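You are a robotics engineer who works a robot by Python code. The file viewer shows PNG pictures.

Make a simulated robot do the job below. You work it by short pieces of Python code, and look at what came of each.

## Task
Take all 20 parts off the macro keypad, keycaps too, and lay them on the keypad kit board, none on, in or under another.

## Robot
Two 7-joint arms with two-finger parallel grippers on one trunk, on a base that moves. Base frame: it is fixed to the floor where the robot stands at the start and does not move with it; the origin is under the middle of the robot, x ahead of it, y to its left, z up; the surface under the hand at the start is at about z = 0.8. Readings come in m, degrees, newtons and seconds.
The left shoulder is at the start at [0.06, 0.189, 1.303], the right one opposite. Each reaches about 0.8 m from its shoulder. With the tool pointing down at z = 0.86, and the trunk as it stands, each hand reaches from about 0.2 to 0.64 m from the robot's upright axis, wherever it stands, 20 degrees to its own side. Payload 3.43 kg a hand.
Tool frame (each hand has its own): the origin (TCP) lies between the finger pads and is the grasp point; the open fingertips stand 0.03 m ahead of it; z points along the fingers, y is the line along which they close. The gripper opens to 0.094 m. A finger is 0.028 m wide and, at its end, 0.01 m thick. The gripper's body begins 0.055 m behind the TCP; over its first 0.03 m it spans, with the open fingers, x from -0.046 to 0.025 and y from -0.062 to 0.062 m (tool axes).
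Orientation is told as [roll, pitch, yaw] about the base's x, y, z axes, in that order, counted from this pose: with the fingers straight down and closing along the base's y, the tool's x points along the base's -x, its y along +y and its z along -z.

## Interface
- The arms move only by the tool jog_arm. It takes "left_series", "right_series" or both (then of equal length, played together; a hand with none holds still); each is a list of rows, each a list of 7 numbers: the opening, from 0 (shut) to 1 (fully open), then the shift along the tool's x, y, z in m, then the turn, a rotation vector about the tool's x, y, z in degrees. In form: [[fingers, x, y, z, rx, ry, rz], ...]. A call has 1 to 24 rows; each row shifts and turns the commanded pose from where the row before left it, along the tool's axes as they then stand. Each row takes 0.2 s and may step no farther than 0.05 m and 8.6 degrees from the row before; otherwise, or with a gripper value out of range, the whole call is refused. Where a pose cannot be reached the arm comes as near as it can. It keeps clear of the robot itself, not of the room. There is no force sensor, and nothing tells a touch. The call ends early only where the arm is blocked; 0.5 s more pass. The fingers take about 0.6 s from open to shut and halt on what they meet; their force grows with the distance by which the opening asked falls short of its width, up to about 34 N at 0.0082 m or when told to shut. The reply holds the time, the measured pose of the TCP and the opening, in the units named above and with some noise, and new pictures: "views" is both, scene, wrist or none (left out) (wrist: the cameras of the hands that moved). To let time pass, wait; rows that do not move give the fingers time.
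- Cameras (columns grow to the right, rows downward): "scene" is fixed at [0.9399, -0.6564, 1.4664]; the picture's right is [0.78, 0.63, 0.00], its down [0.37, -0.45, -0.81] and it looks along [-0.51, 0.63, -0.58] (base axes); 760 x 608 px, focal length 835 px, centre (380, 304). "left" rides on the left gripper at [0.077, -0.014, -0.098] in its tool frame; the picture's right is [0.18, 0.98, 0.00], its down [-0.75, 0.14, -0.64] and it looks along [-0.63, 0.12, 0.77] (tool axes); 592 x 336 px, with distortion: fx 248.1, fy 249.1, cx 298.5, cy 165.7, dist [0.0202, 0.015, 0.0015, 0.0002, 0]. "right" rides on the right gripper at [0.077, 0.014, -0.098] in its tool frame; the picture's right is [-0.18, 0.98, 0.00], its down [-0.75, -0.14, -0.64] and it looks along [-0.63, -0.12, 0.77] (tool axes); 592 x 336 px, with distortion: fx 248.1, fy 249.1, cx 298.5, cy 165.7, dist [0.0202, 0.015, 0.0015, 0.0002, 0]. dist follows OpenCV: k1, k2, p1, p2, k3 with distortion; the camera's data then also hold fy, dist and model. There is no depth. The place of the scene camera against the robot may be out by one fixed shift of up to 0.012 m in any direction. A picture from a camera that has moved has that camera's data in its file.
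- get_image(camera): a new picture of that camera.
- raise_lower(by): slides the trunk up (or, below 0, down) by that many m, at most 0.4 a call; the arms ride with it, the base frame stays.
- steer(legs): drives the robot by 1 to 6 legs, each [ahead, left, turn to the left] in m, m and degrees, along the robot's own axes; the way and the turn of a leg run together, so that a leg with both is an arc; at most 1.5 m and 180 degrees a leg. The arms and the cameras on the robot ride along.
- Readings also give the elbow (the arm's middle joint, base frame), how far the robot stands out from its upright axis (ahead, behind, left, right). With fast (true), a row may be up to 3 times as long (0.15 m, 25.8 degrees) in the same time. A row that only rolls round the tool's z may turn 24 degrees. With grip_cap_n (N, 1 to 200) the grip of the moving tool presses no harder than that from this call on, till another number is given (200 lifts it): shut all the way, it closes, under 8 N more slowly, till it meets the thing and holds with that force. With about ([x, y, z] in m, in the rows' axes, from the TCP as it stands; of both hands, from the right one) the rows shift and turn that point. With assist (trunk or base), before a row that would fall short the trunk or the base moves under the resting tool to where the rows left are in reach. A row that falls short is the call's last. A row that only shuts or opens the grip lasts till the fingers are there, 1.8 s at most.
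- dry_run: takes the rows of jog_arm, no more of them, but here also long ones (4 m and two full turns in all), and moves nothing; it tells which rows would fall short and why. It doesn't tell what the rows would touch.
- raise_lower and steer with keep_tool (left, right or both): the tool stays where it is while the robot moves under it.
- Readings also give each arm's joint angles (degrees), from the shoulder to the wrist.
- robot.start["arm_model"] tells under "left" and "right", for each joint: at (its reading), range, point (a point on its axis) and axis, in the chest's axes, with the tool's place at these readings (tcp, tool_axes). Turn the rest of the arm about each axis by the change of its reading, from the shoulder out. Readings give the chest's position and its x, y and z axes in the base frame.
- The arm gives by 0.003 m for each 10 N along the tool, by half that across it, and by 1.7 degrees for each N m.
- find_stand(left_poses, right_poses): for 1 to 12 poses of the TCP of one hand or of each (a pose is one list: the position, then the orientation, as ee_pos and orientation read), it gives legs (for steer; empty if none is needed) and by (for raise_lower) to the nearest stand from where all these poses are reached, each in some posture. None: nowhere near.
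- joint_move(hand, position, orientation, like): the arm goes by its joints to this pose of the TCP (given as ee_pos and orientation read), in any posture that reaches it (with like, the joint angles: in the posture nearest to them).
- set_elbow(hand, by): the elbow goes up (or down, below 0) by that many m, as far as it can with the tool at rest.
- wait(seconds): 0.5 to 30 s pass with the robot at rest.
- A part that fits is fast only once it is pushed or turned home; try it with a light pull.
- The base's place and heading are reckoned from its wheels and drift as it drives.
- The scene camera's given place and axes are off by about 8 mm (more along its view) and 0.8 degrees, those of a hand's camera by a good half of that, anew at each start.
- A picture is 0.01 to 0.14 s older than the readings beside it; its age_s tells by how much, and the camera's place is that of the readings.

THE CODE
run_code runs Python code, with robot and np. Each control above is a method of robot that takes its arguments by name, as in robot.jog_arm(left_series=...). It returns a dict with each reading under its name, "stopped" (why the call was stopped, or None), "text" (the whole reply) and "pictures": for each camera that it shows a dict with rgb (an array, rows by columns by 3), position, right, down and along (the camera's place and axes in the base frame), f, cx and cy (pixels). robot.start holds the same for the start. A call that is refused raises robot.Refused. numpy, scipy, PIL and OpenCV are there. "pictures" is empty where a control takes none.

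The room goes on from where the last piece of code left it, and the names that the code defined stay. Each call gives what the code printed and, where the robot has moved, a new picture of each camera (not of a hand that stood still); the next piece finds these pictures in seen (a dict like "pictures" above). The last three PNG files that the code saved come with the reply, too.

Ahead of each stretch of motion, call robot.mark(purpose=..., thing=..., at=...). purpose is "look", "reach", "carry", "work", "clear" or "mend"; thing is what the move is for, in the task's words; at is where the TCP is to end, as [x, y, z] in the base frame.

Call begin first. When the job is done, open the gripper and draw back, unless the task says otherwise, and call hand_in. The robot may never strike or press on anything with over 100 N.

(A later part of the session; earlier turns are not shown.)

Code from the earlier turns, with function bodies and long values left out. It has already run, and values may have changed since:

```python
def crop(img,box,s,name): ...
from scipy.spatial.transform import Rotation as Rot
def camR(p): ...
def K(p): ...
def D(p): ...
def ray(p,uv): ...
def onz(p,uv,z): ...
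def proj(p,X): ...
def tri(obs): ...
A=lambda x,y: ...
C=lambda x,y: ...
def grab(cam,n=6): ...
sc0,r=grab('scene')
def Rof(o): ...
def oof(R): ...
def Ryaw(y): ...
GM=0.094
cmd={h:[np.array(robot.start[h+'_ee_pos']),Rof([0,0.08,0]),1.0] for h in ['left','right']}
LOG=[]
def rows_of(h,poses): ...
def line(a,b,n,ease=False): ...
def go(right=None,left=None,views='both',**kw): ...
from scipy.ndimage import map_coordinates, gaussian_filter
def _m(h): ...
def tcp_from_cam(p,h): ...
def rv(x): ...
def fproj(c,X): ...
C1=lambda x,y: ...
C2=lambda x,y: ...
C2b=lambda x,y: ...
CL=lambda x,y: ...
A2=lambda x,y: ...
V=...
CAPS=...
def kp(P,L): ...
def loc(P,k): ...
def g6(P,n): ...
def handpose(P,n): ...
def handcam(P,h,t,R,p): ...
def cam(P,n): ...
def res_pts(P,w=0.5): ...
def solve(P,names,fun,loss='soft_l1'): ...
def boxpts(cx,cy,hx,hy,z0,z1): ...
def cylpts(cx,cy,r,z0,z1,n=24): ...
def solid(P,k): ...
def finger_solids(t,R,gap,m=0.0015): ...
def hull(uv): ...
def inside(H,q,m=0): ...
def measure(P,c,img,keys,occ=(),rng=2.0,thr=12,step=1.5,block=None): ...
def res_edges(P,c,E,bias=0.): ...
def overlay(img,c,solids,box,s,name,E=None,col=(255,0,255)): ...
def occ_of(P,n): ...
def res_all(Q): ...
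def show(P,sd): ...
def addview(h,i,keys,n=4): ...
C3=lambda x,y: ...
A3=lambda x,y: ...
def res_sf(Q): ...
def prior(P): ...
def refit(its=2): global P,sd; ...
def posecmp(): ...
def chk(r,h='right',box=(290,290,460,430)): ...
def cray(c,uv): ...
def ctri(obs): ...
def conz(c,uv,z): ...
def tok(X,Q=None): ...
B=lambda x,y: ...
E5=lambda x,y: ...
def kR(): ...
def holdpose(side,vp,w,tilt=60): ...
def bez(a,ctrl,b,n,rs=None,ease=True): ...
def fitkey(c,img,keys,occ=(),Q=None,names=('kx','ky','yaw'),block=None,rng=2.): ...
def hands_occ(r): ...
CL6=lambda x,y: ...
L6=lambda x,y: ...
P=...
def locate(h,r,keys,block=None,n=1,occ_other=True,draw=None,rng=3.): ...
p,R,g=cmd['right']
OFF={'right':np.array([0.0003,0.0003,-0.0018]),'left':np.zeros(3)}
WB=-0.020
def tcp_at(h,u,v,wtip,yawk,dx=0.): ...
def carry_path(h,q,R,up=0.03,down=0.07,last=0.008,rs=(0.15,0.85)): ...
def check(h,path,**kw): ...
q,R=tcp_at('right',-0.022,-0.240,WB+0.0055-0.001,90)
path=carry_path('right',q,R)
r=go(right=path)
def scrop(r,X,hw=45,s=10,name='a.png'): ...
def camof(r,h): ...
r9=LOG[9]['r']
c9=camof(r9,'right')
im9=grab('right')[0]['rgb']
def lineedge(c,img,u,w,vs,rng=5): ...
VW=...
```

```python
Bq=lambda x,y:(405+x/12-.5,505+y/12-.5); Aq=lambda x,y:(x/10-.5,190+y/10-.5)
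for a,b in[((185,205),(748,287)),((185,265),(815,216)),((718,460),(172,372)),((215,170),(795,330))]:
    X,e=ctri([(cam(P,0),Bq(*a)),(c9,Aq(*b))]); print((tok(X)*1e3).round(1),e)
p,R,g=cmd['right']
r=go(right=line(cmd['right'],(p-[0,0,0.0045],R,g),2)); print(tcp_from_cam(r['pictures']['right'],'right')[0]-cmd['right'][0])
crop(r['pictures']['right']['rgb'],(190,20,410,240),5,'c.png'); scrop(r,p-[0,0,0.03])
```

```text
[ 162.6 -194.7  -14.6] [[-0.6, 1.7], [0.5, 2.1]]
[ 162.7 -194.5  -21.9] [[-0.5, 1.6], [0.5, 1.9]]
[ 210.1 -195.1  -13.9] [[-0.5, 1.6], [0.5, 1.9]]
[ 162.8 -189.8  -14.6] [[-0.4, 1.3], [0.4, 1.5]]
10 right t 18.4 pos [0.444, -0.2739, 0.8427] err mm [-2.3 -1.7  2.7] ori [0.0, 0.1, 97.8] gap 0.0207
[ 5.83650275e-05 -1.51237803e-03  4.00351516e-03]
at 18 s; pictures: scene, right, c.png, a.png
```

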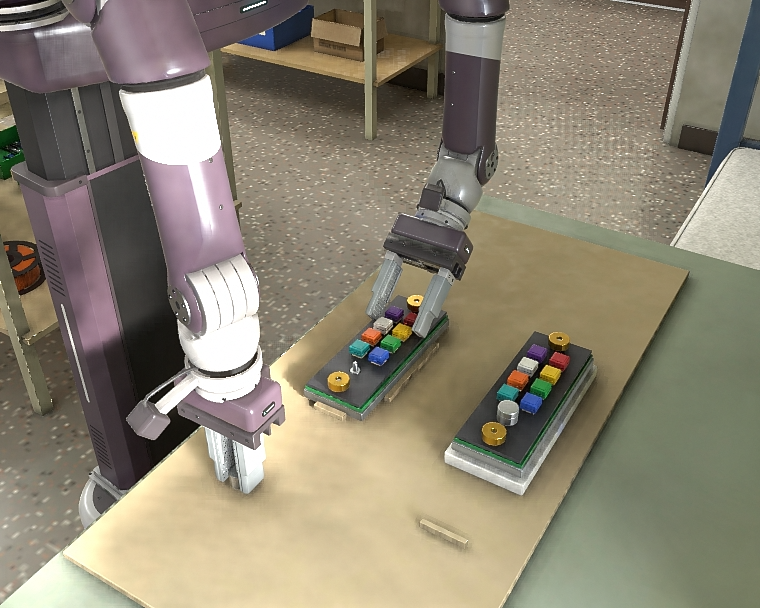

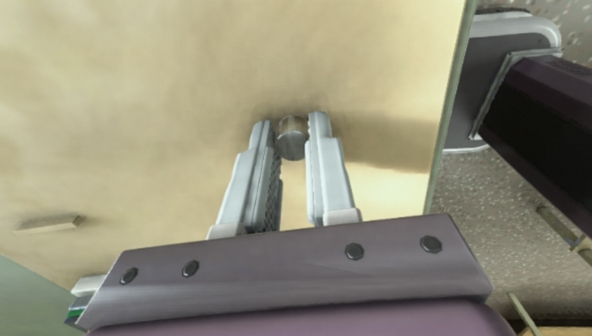

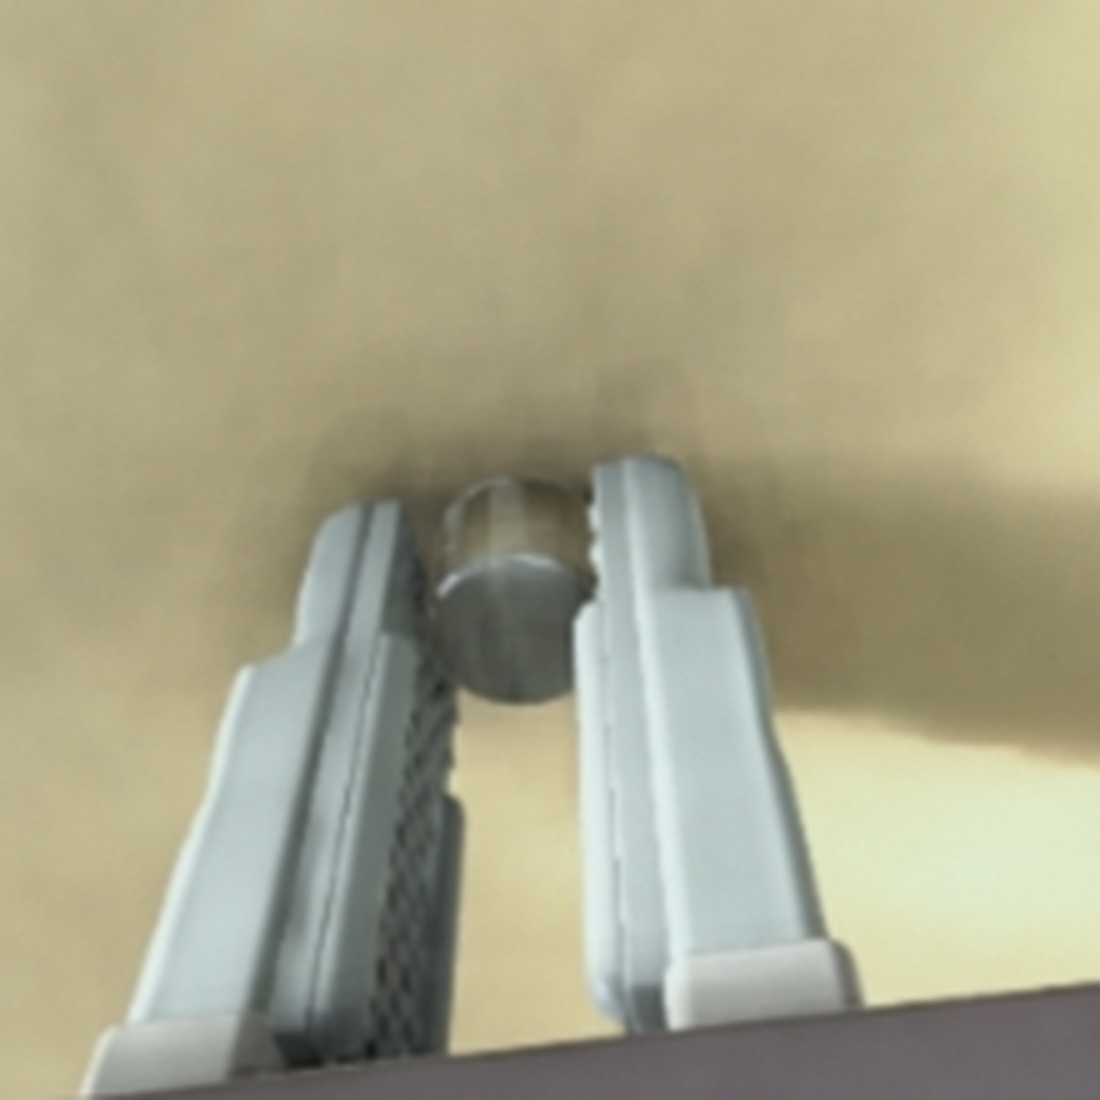

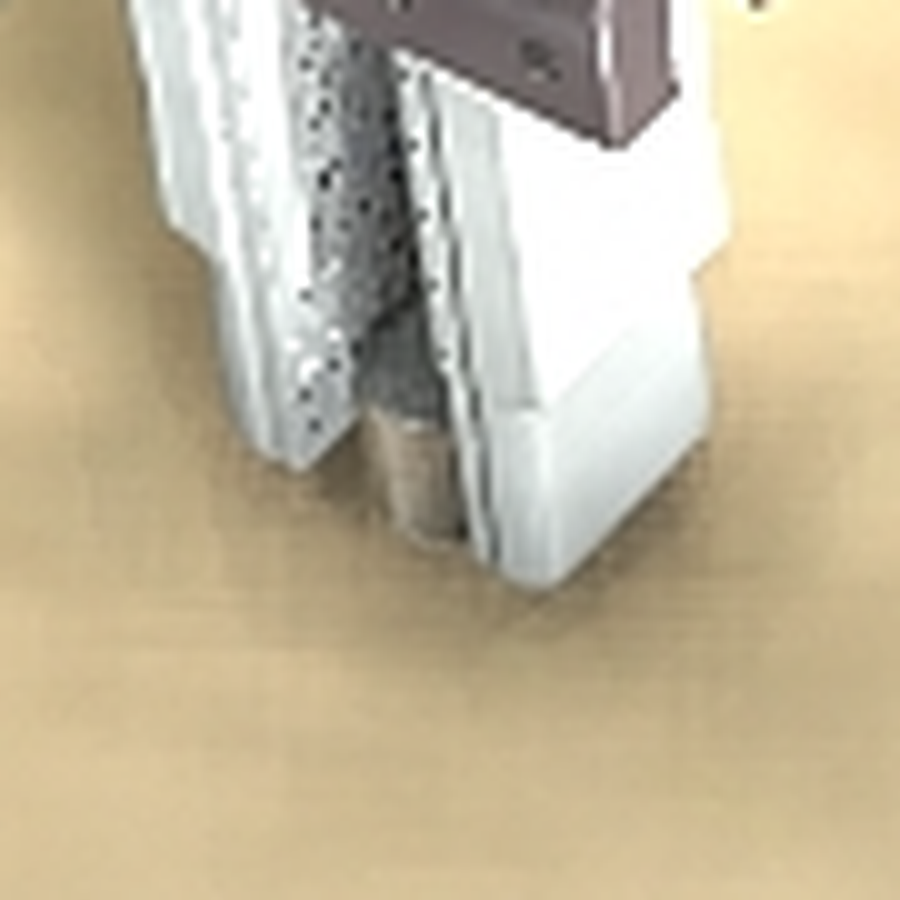

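```python
WB=-0.0238
def release(h,gap,thing,up=0.022,views='none'):
    p,R,g=cmd[h]; robot.mark(purpose='clear',thing=thing,at=(p+[0,0,up]).tolist())
    return go(**{h:[(p,R,gap/GM),(p,R,gap/GM),(p+[0,0,up*.35],R,gap/GM),(p+[0,0,up],R,gap/GM)]},views=views)
def reach_path(h,q,R,gap,hover=0.017,up=0.055,down=0.035):
    a=cmd[h]; b=(q+[0,0,hover],R,gap/GM)
    ang=np.degrees(Rot.from_matrix(a[1].T@R).magnitude())
    n=int(max(np.ceil((np.linalg.norm(b[0]-a[0])+0.04)/0.034),np.ceil(ang/8.3/0.9)))
    return bez(a,[a[0]+[0,0,up],b[0]+[0,0,down]],b,n,(0.0,0.9))
ON=list(CAPS)+['nutR','nutL','plate']
u,v,_=loc(P,'teal'); q,R=tcp_at('right',u,v,0.006,45,-0.0102)
r=release('right',0.030,'knob')
path=reach_path('right',q,R,0.030); check('right',path+[(q,R,.3)])
print(np.array([tok(p[0]-[0,0,.03]) for p in path]).round(3))
robot.mark(purpose='reach',thing='teal keycap',at=q.tolist())
r=go(right=path)
t,R_,c=locate('right',r,ON,n=3,draw='c.png')
def intool(t,R,k,w=0.009): 
    u,v,_=loc(P,k); return (R.T@(kp(P,[u,v,w])-t)*1e3).round(1)
print('teal in tool',intool(t,R_,'teal'))
scrop(r,kp(P,[u,v,0.02]))
```

```text
11 right t 19.9 pos [0.4449, -0.2711, 0.8636] err mm [-1.4  1.1  1.6] ori [-0.1, 0.1, 97.8] gap 0.0298
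[[-0.022 -0.232  0.017]
 [-0.021 -0.209  0.031]
 [-0.021 -0.177  0.04 ]
 [-0.021 -0.14   0.044]
 [-0.021 -0.104  0.045]
 [-0.02  -0.07   0.042]
 [-0.02  -0.044  0.034]
 [-0.02  -0.032  0.021]]
12 right t 22.1 pos [0.4161, -0.0667, 0.8831] err mm [-3.2 -0.6  0.1] ori [0.1, 0.0, 53.0] gap 0.0298
right edges 201 rms 0.39 true-cmd mm (u,v,w) [-1.4 -0.4  2.8] rot [-0.16  0.28 -0.09] tip [-21.8 -32.4  24. ]
teal in tool [-11.3  -0.7  44.9]
at 22 s; pictures: scene, right, c.png, a.png
```

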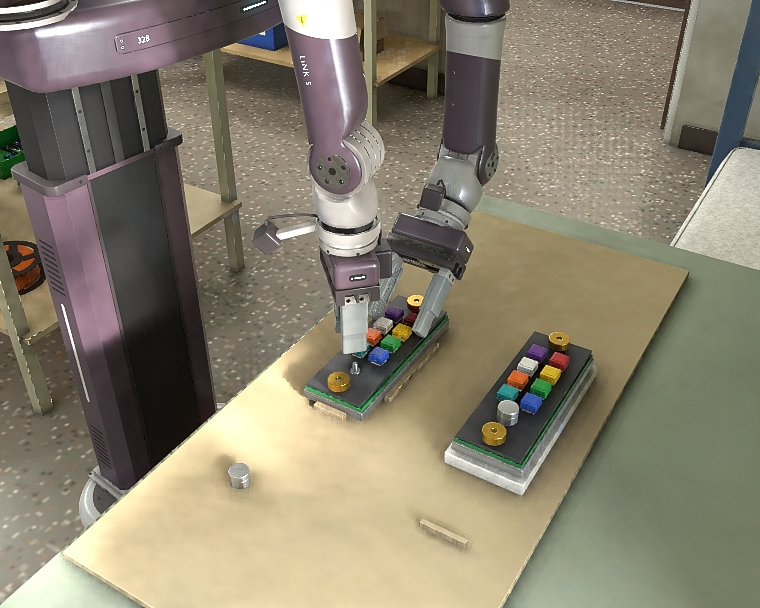

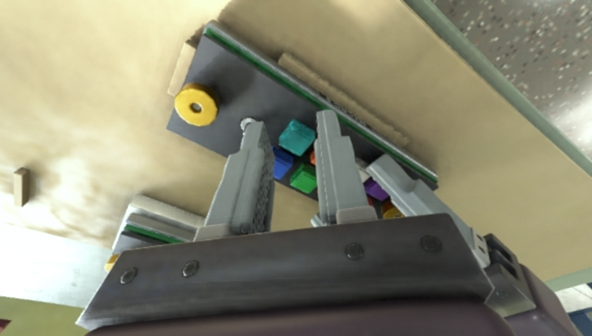

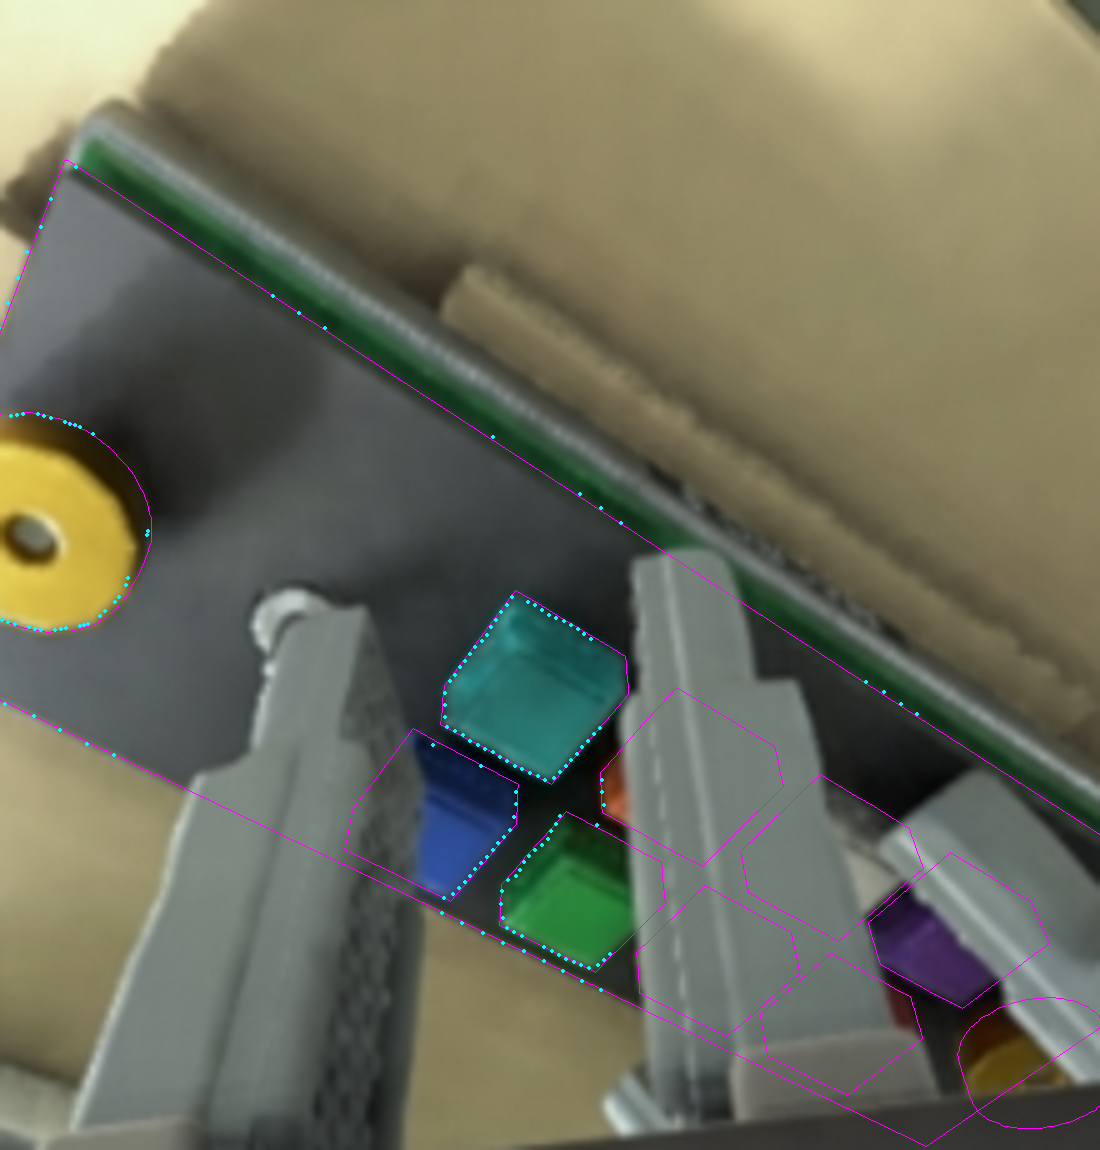

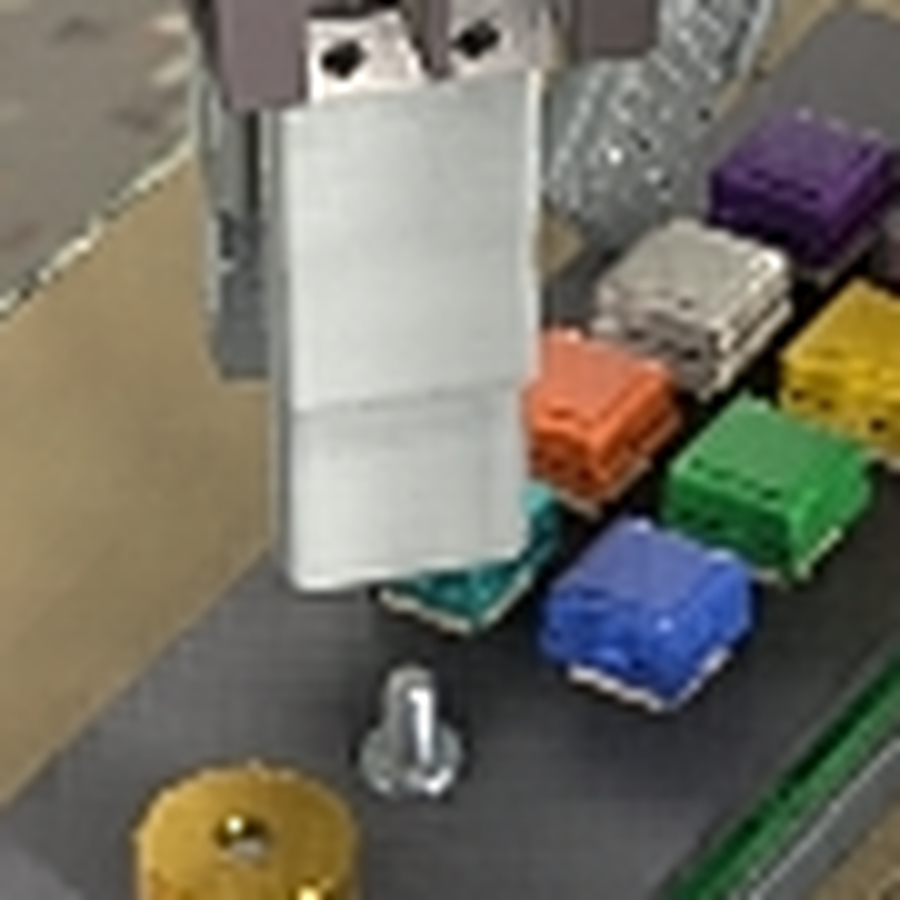

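```python
def settle(h,t,qtrue,R,n=3):
    "lower to the true TCP place qtrue, using the measured offset between commanded and true pose"
    a=cmd[h]; q=qtrue+(a[0]-t); mid=(np.array([q[0],q[1],a[0][2]-0.3*(a[0][2]-q[2])]),R,a[2])
    return [mid]+line(mid,(q,R,a[2]),n-1)
def fover(r,t,R,gap,X,name='a.png',hw=45):
    uv=fproj(cam(P,0),X)[0].round().astype(int)
    overlay(r['pictures']['scene']['rgb'],cam(P,0),[t+np.array(boxpts(0,s*(gap/2+.005),.0137,.005,.008,.03))@R.T for s in(-1,1)],(uv[0]-hw,uv[1]-hw,uv[0]+hw,uv[1]+hw),10,name)
fover(r,t,R_,.0298,kp(P,[u,v,0.02]),'b.png')
r=go(right=settle('right',t,q-OFF['right'],R))
t,R_,c=locate('right',r,ON,n=3,draw='c.png'); print('teal in tool',intool(t,R_,'teal'))
fover(r,t,R_,.0298,kp(P,[u,v,0.02]))
crop(grab('left')[0]['rgb'],(220,0,420,130),6,'b.png')
```

```text
13 right t 23.0 pos [0.4183, -0.0648, 0.867] err mm [-2.  1.  2.] ori [0.1, 0.0, 53.0] gap 0.0298
right edges 206 rms 0.62 true-cmd mm (u,v,w) [-0.1 -0.1  2.9] rot [-0.41  0.6   0.02] tip [-19.6 -31.9   6.2]
teal in tool [-9.4  0.5 27. ]
at 23 s; pictures: scene, right, c.png, a.png, b.png
```

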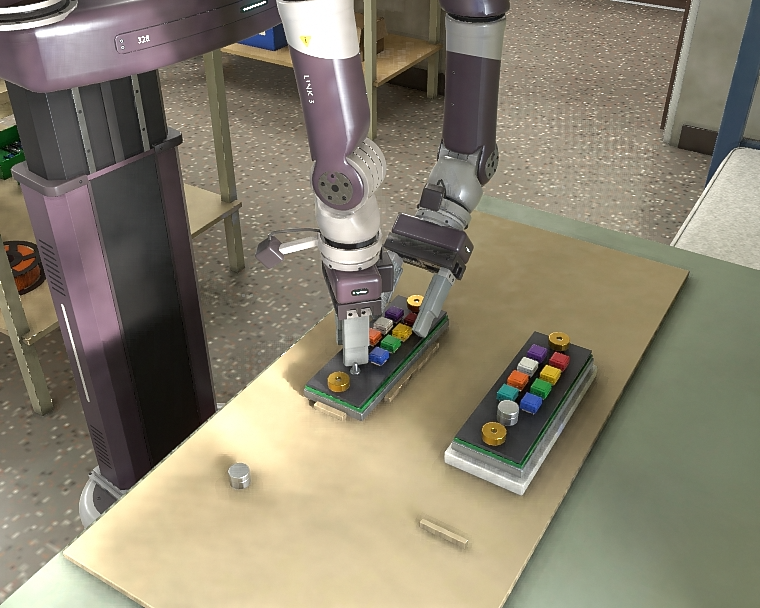

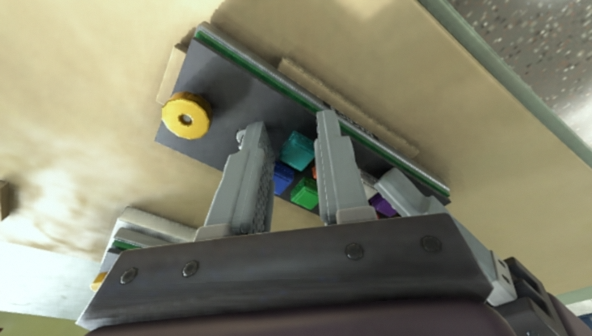

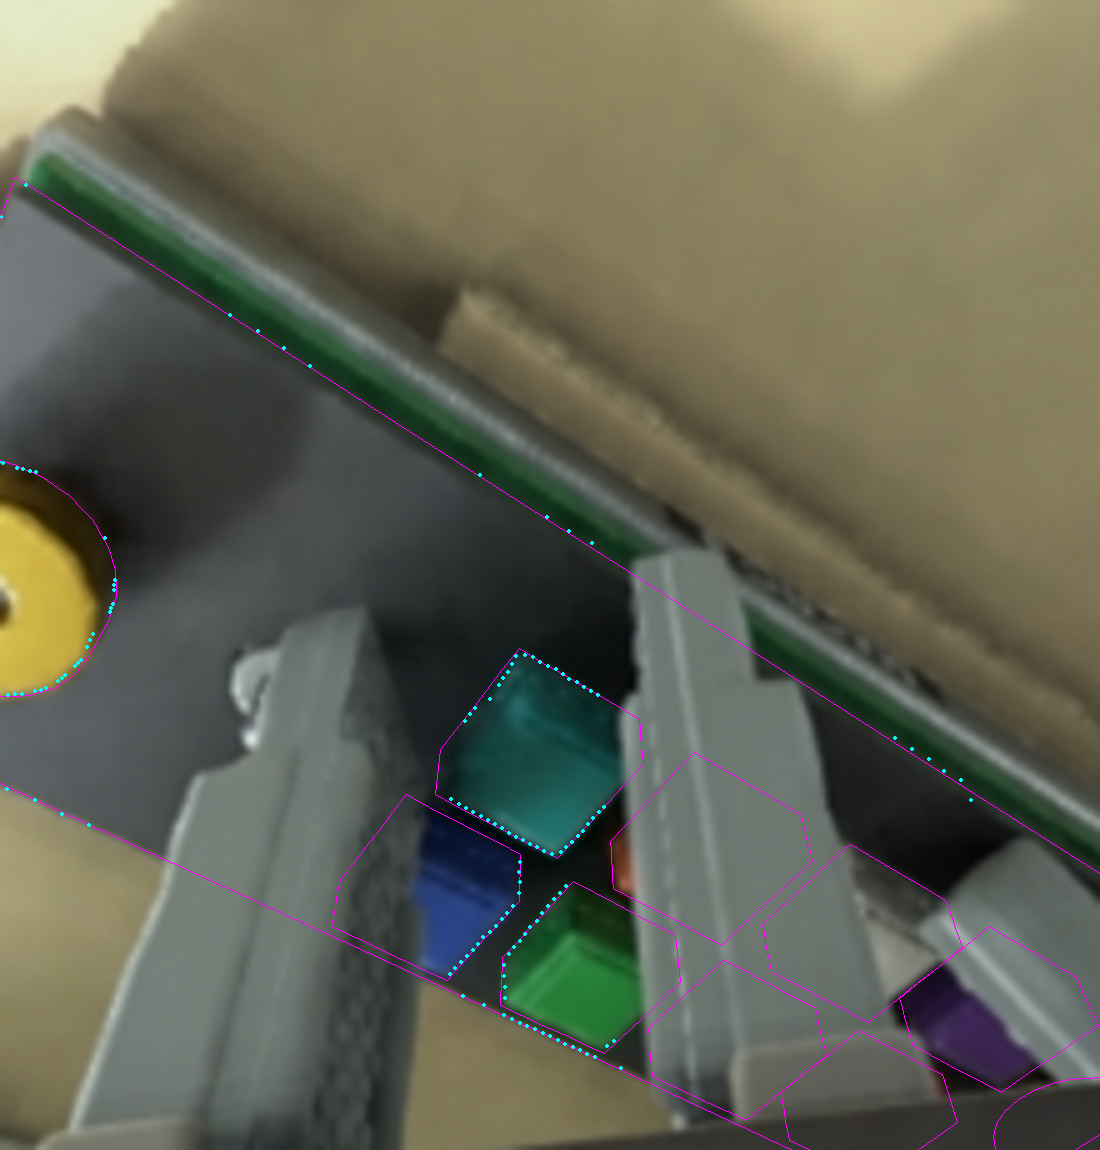

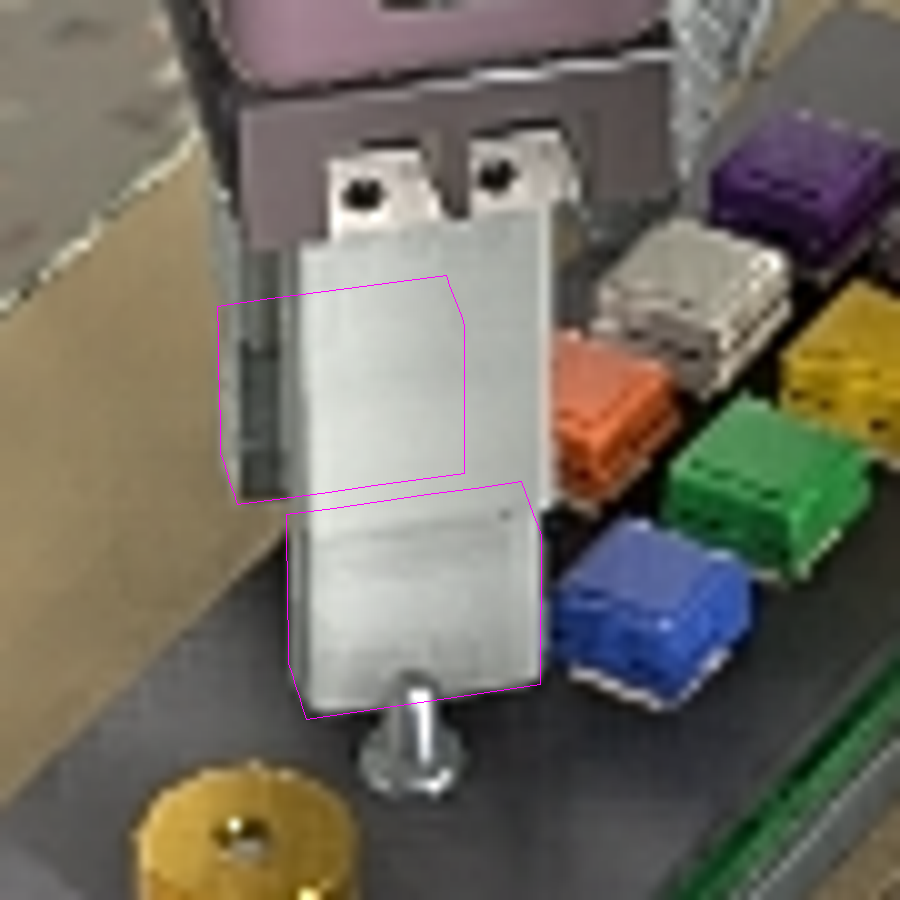

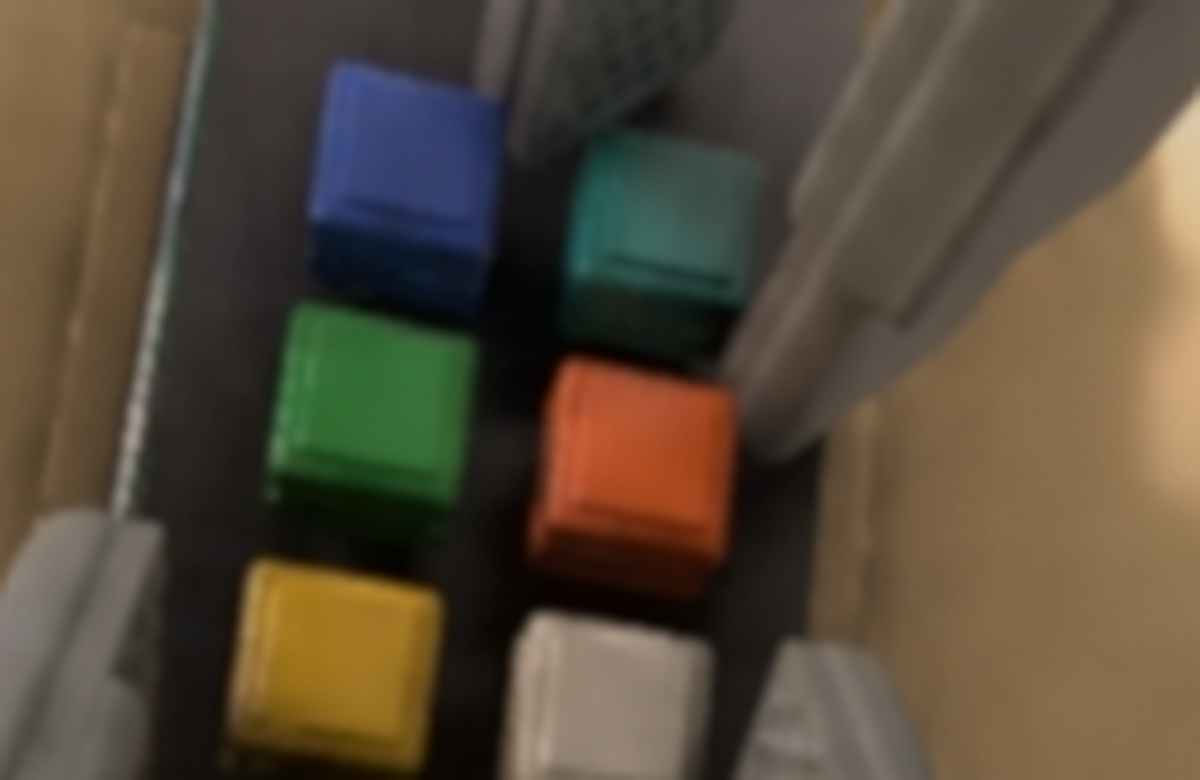

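```python
def pull(h,thing,width,up=0.016,n=5,short=0.009):
    p,R,g=cmd[h]; gc=max(width-short,0)/GM
    robot.mark(purpose='work',thing=thing+': grip and pull it off',at=(p+[0,0,up]).tolist())
    return go(**{h:[(p,R,gc),(p,R,gc)]+line((p,R,gc),(p+[0,0,up],R,gc),n,ease=True)})
r=pull('right','teal keycap',0.021)
crop(r['pictures']['right']['rgb'],(190,20,410,240),5,'c.png'); scrop(r,kp(P,[u,v,0.02]))
crop(grab('left')[0]['rgb'],(220,0,420,130),6,'b.png')
```

```text
14 right t 24.9 pos [0.4189, -0.0651, 0.8824] err mm [-1.4  0.7  1.4] ori [0.1, 0.0, 53.0] gap 0.024
at 25 s; pictures: scene, right, c.png, a.png, b.png
```

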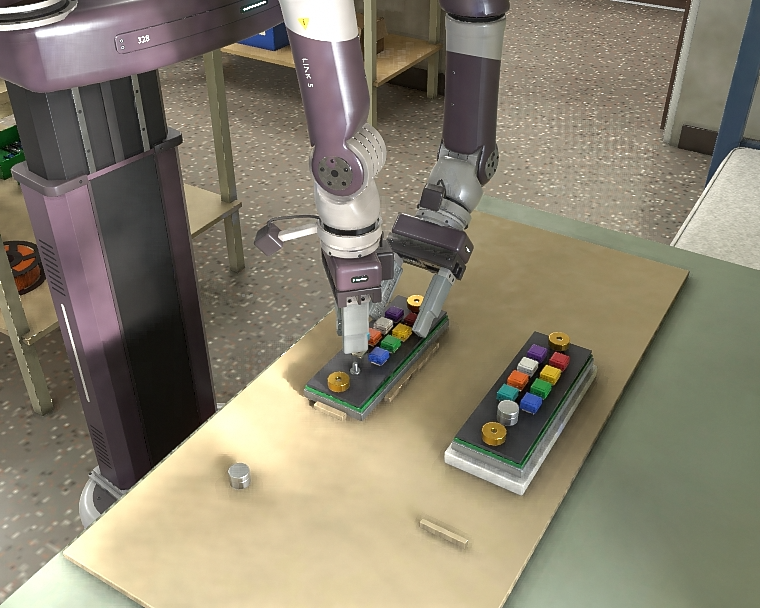

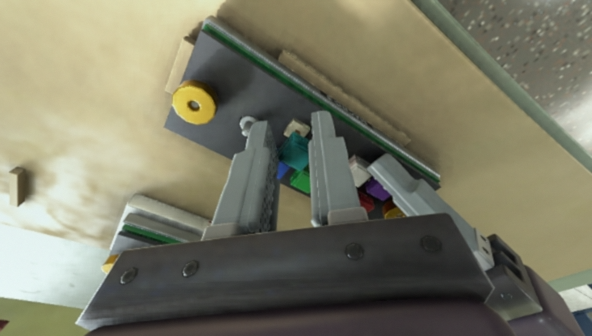

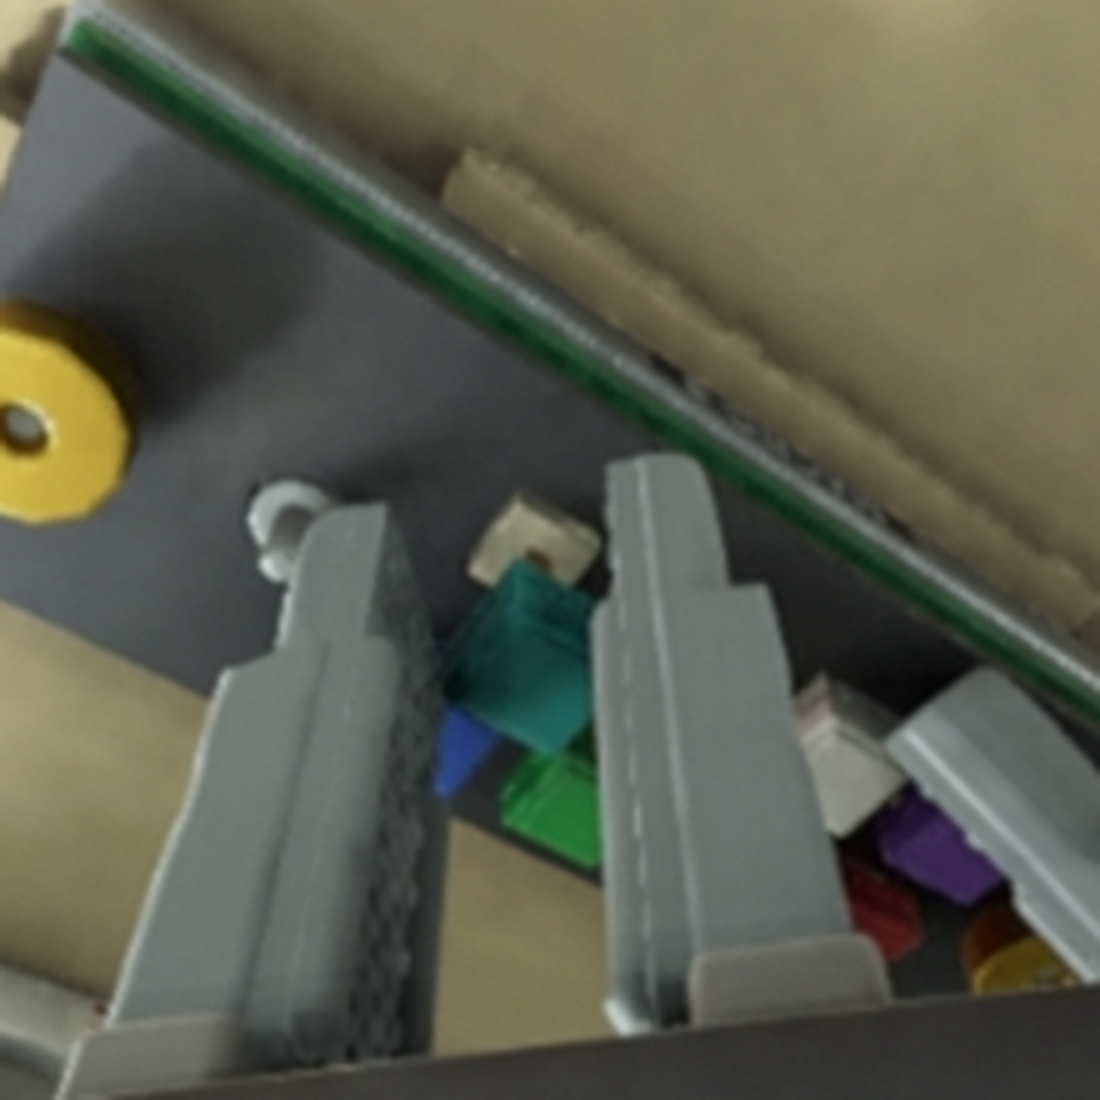

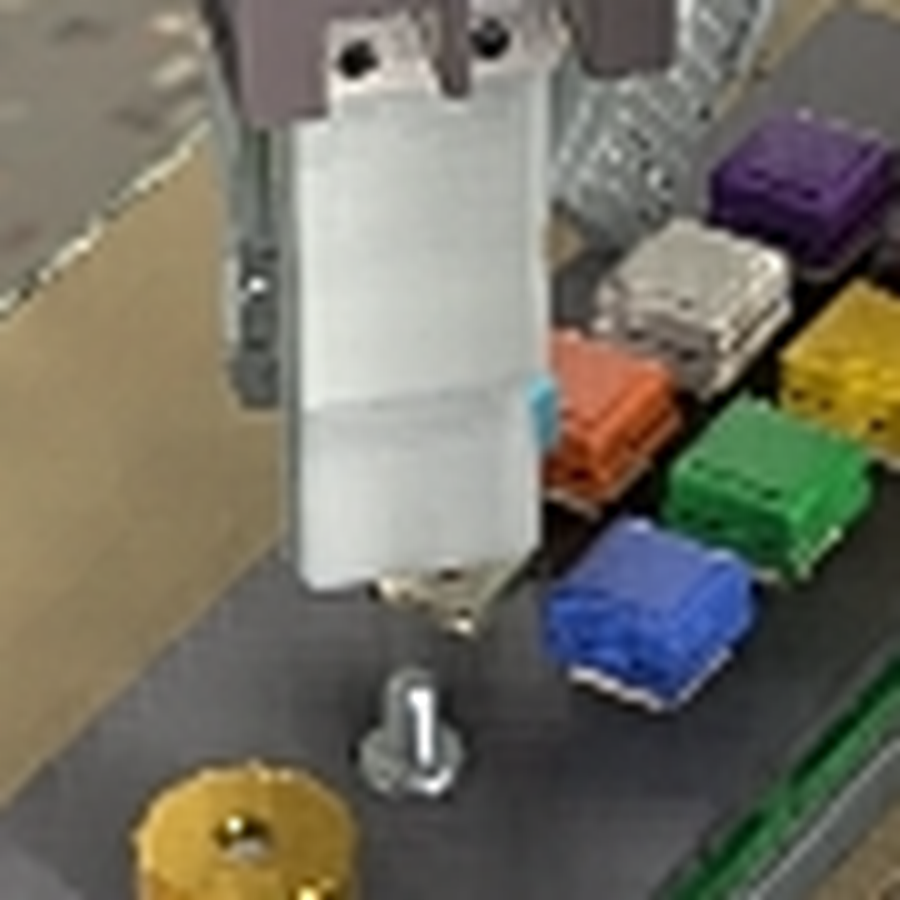

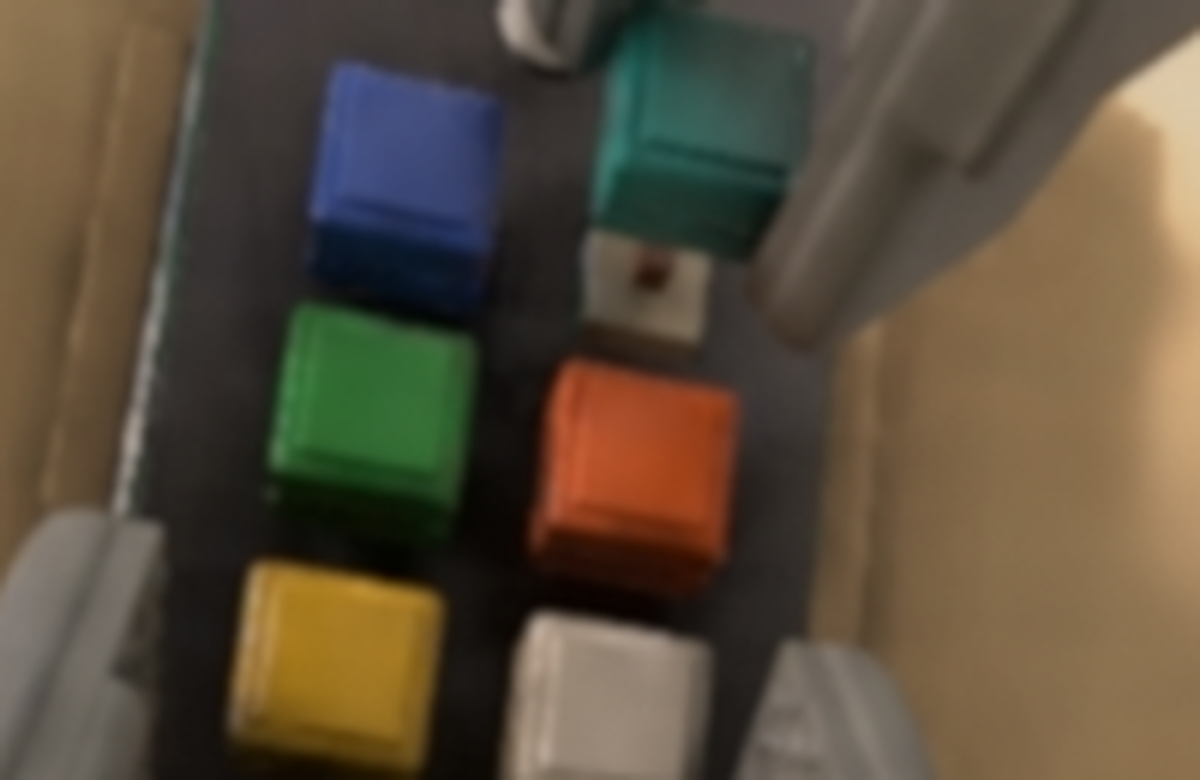

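```python
OFF['right']=np.array([0.0005,0.0003,-0.0026])
ON.remove('teal')
PLACED={'knob':(-0.022,-0.240)}
def place(h,thing,u,v,below,yawk,dx=0.,**kw):
    q,R=tcp_at(h,u,v,WB+below,yawk,dx); path=carry_path(h,q,R,**kw); check(h,path)
    robot.mark(purpose='carry',thing=thing+' to the keypad kit board',at=q.tolist())
    r=go(**{h:path}); PLACED[thing]=(u,v); return r
r=place('right','teal keycap',-0.062,-0.195,0.0018,45,-0.0095)
print(tcp_from_cam(r['pictures']['right'],'right')[0]-cmd['right'][0])
crop(r['pictures']['right']['rgb'],(190,20,410,240),4,'c.png')
Lp=grab('left',6)[0]; Sp=grab('scene',4)[0]
crop(Lp['rgb'],(280,0,380,80),12,'b.png'); crop(Sp['rgb'],(335,325,395,385),16,'a.png')
```

```text
15 right t 27.3 pos [0.3945, -0.2402, 0.8403] err mm [-0.5  0.5  3.1] ori [0.1, 0.0, 53.0] gap 0.024
[-2.48170104e-05 -5.65228152e-04  3.59335913e-03]
at 27 s; pictures: scene, right, c.png, b.png, a.png
```

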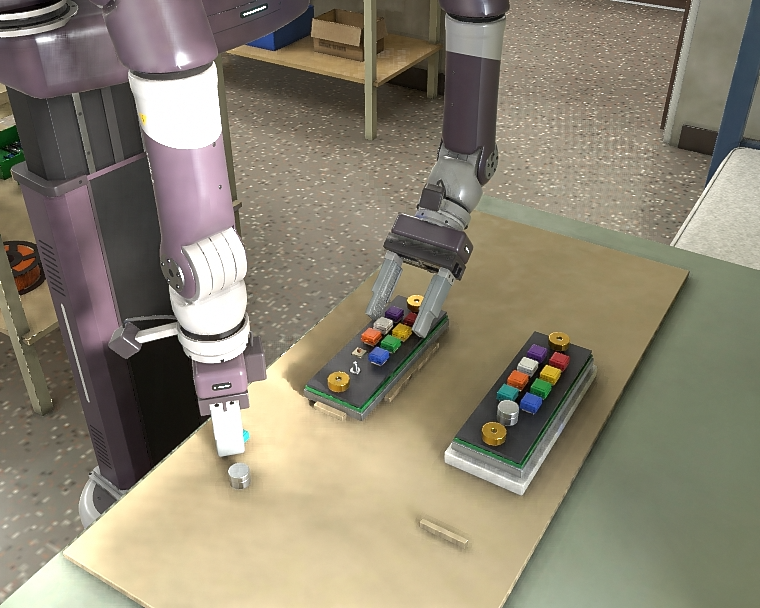

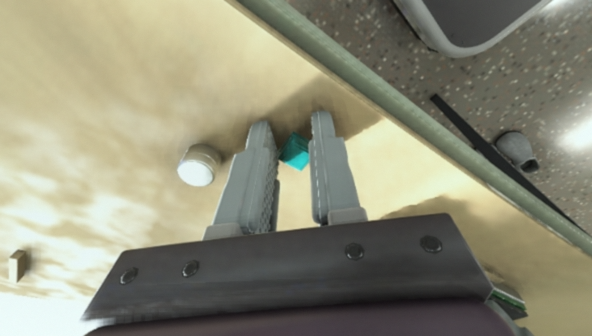

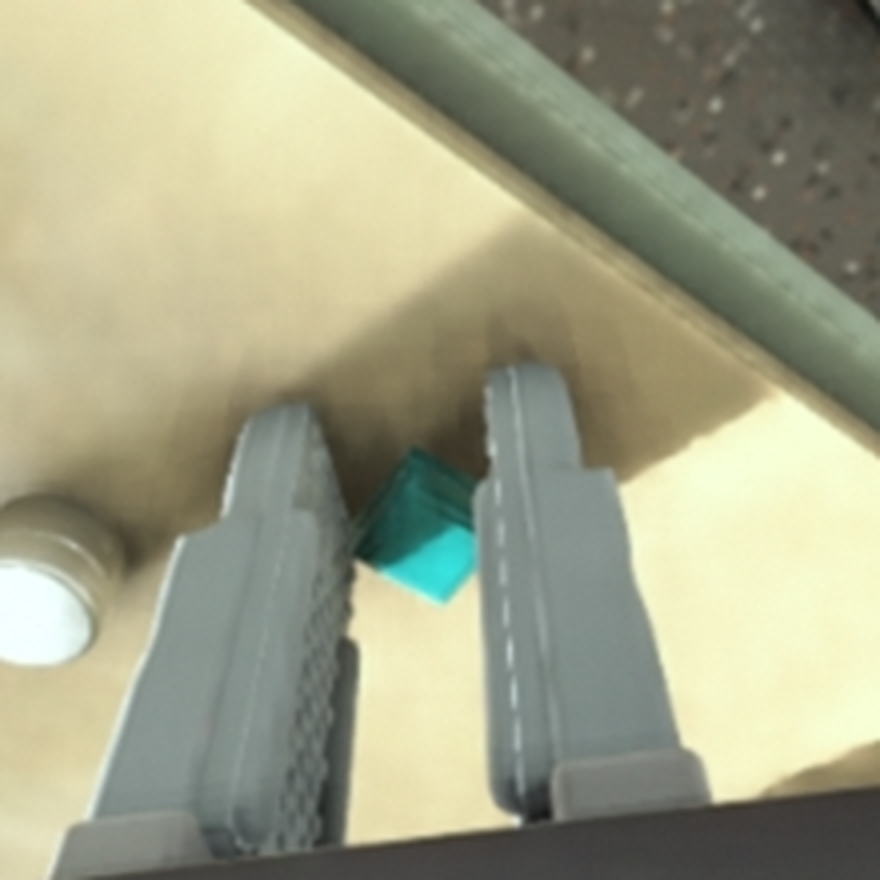

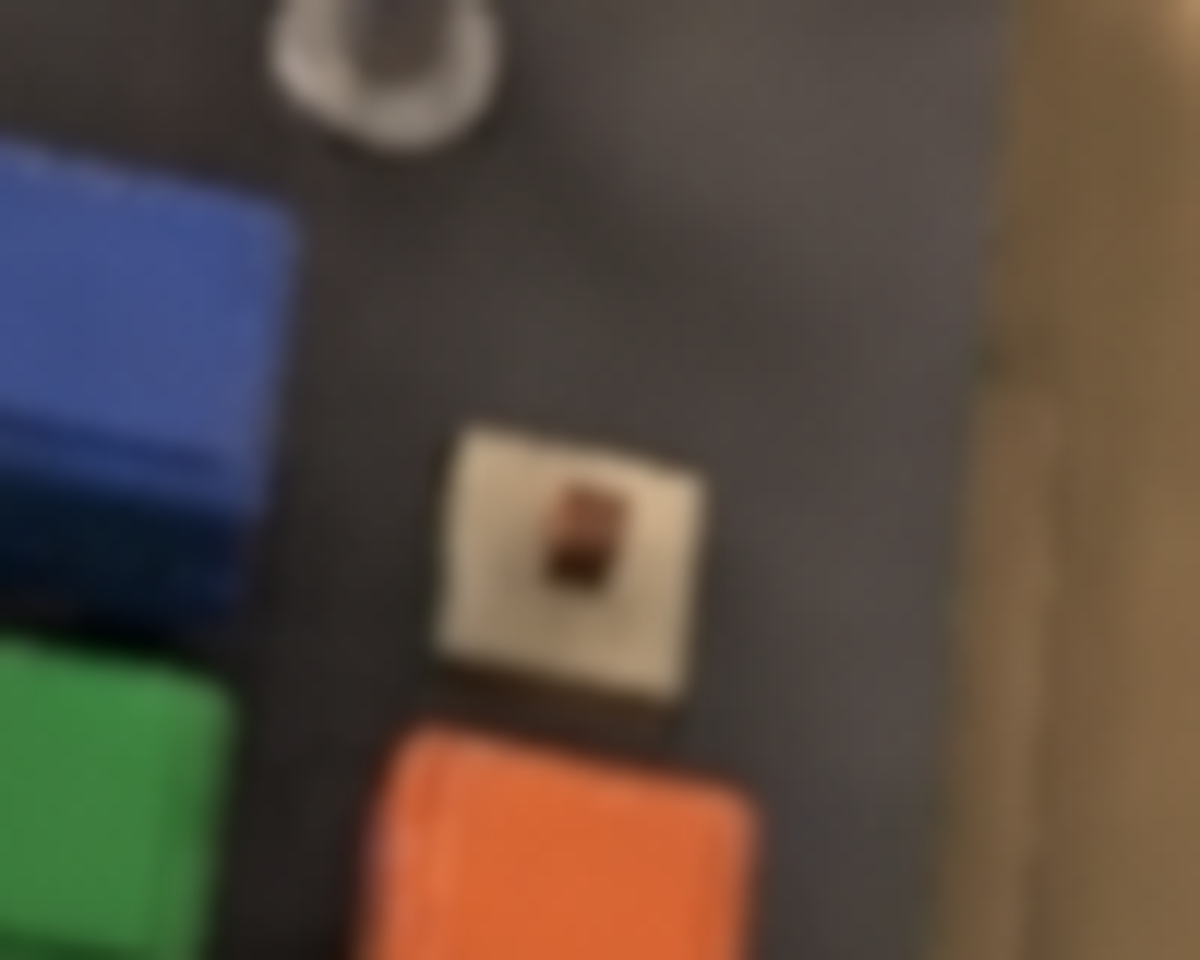

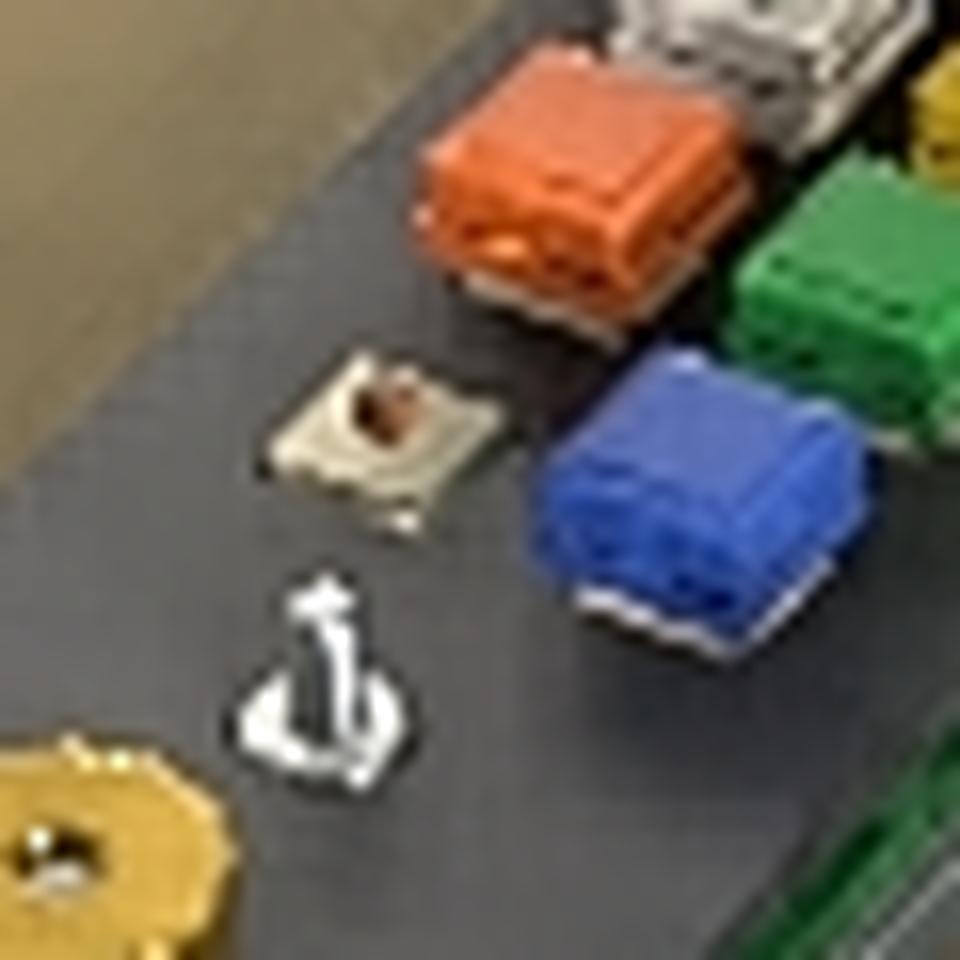

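```python
rr=dict(LOG[15]['r']); rr['pictures']={'left':Lp}
tl,Rl,cl=locate('left',rr,ON)
Lq=lambda x,y:(280+x/12-.5,y/12-.5); Sq=lambda x,y:(335+x/16-.5,325+y/16-.5)
for nm,a,b in[('top +u-v',(415,492),(465,425)),('top -u-v',(262,452),(710,475)),('top +u+v',(510,410),(436,655)),('top -u+v',(362,350),(683,702)),('stem',(392,388),(588,515)),('bot +u+v',(512,445),(432,700))]:
    X,e=ctri([(cam(P,0),Sq(*a)),(cl,Lq(*b))]); print(nm,(tok(X)*1e3).round(1),e)
r=release('right',0.030,'teal keycap')
u,v,_=loc(P,'blue'); q,R=tcp_at('right',u,v-0.002,0.0068,90)
path=reach_path('right',q,R,0.023); check('right',path+[(q,R,.3)])
robot.mark(purpose='reach',thing='blue keycap',at=q.tolist())
r=go(right=path)
t,R_,c=locate('right',r,ON,n=3,draw='c.png'); print('in tool',intool(t,R_,'blue'))
fover(r,t,R_,r['right_finger_gap'],kp(P,[u,v,0.02]))
```

```text
left edges 421 rms 0.27 true-cmd mm (u,v,w) [1.6 0.3 6. ] rot [-0.42 -0.13  0.14] tip [ 1.7 31.3 12.7]
top +u-v [ -7.1 -31.1   4.7] [[0.3, 0.2], [0.7, -0.2]]
top -u-v [-20.4 -31.9   3.6] [[-0.1, -0.1], [-0.2, 0.1]]
top +u+v [ -7.1 -18.3   3.5] [[0.3, 0.1], [0.5, -0.1]]
top -u+v [-20.4 -18.2   3.7] [[-0.0, -0.0], [-0.0, 0.0]]
stem [-13.3 -24.9   7.6] [[0.1, 0.0], [0.1, -0.0]]
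bot +u+v [ -7.4 -18.   -0.1] [[0.0, 0.0], [0.1, -0.0]]
16 right t 28.8 pos [0.3927, -0.2414, 0.8597] err mm [-2.3 -0.7  0.5] ori [0.1, 0.0, 53.0] gap 0.0301
17 right t 31.0 pos [0.4497, -0.0558, 0.8845] err mm [-2.7  0.5  1.5] ori [0.2, 0.2, 97.9] gap 0.0229
right edges 181 rms 0.37 true-cmd mm (u,v,w) [-1.4  0.8  2.4] rot [-0.23  0.29  0.06] tip [ 12.3 -26.   23.6]
in tool [-1.1 -1.1 44.6]
at 31 s; pictures: scene, right, c.png, a.png
```

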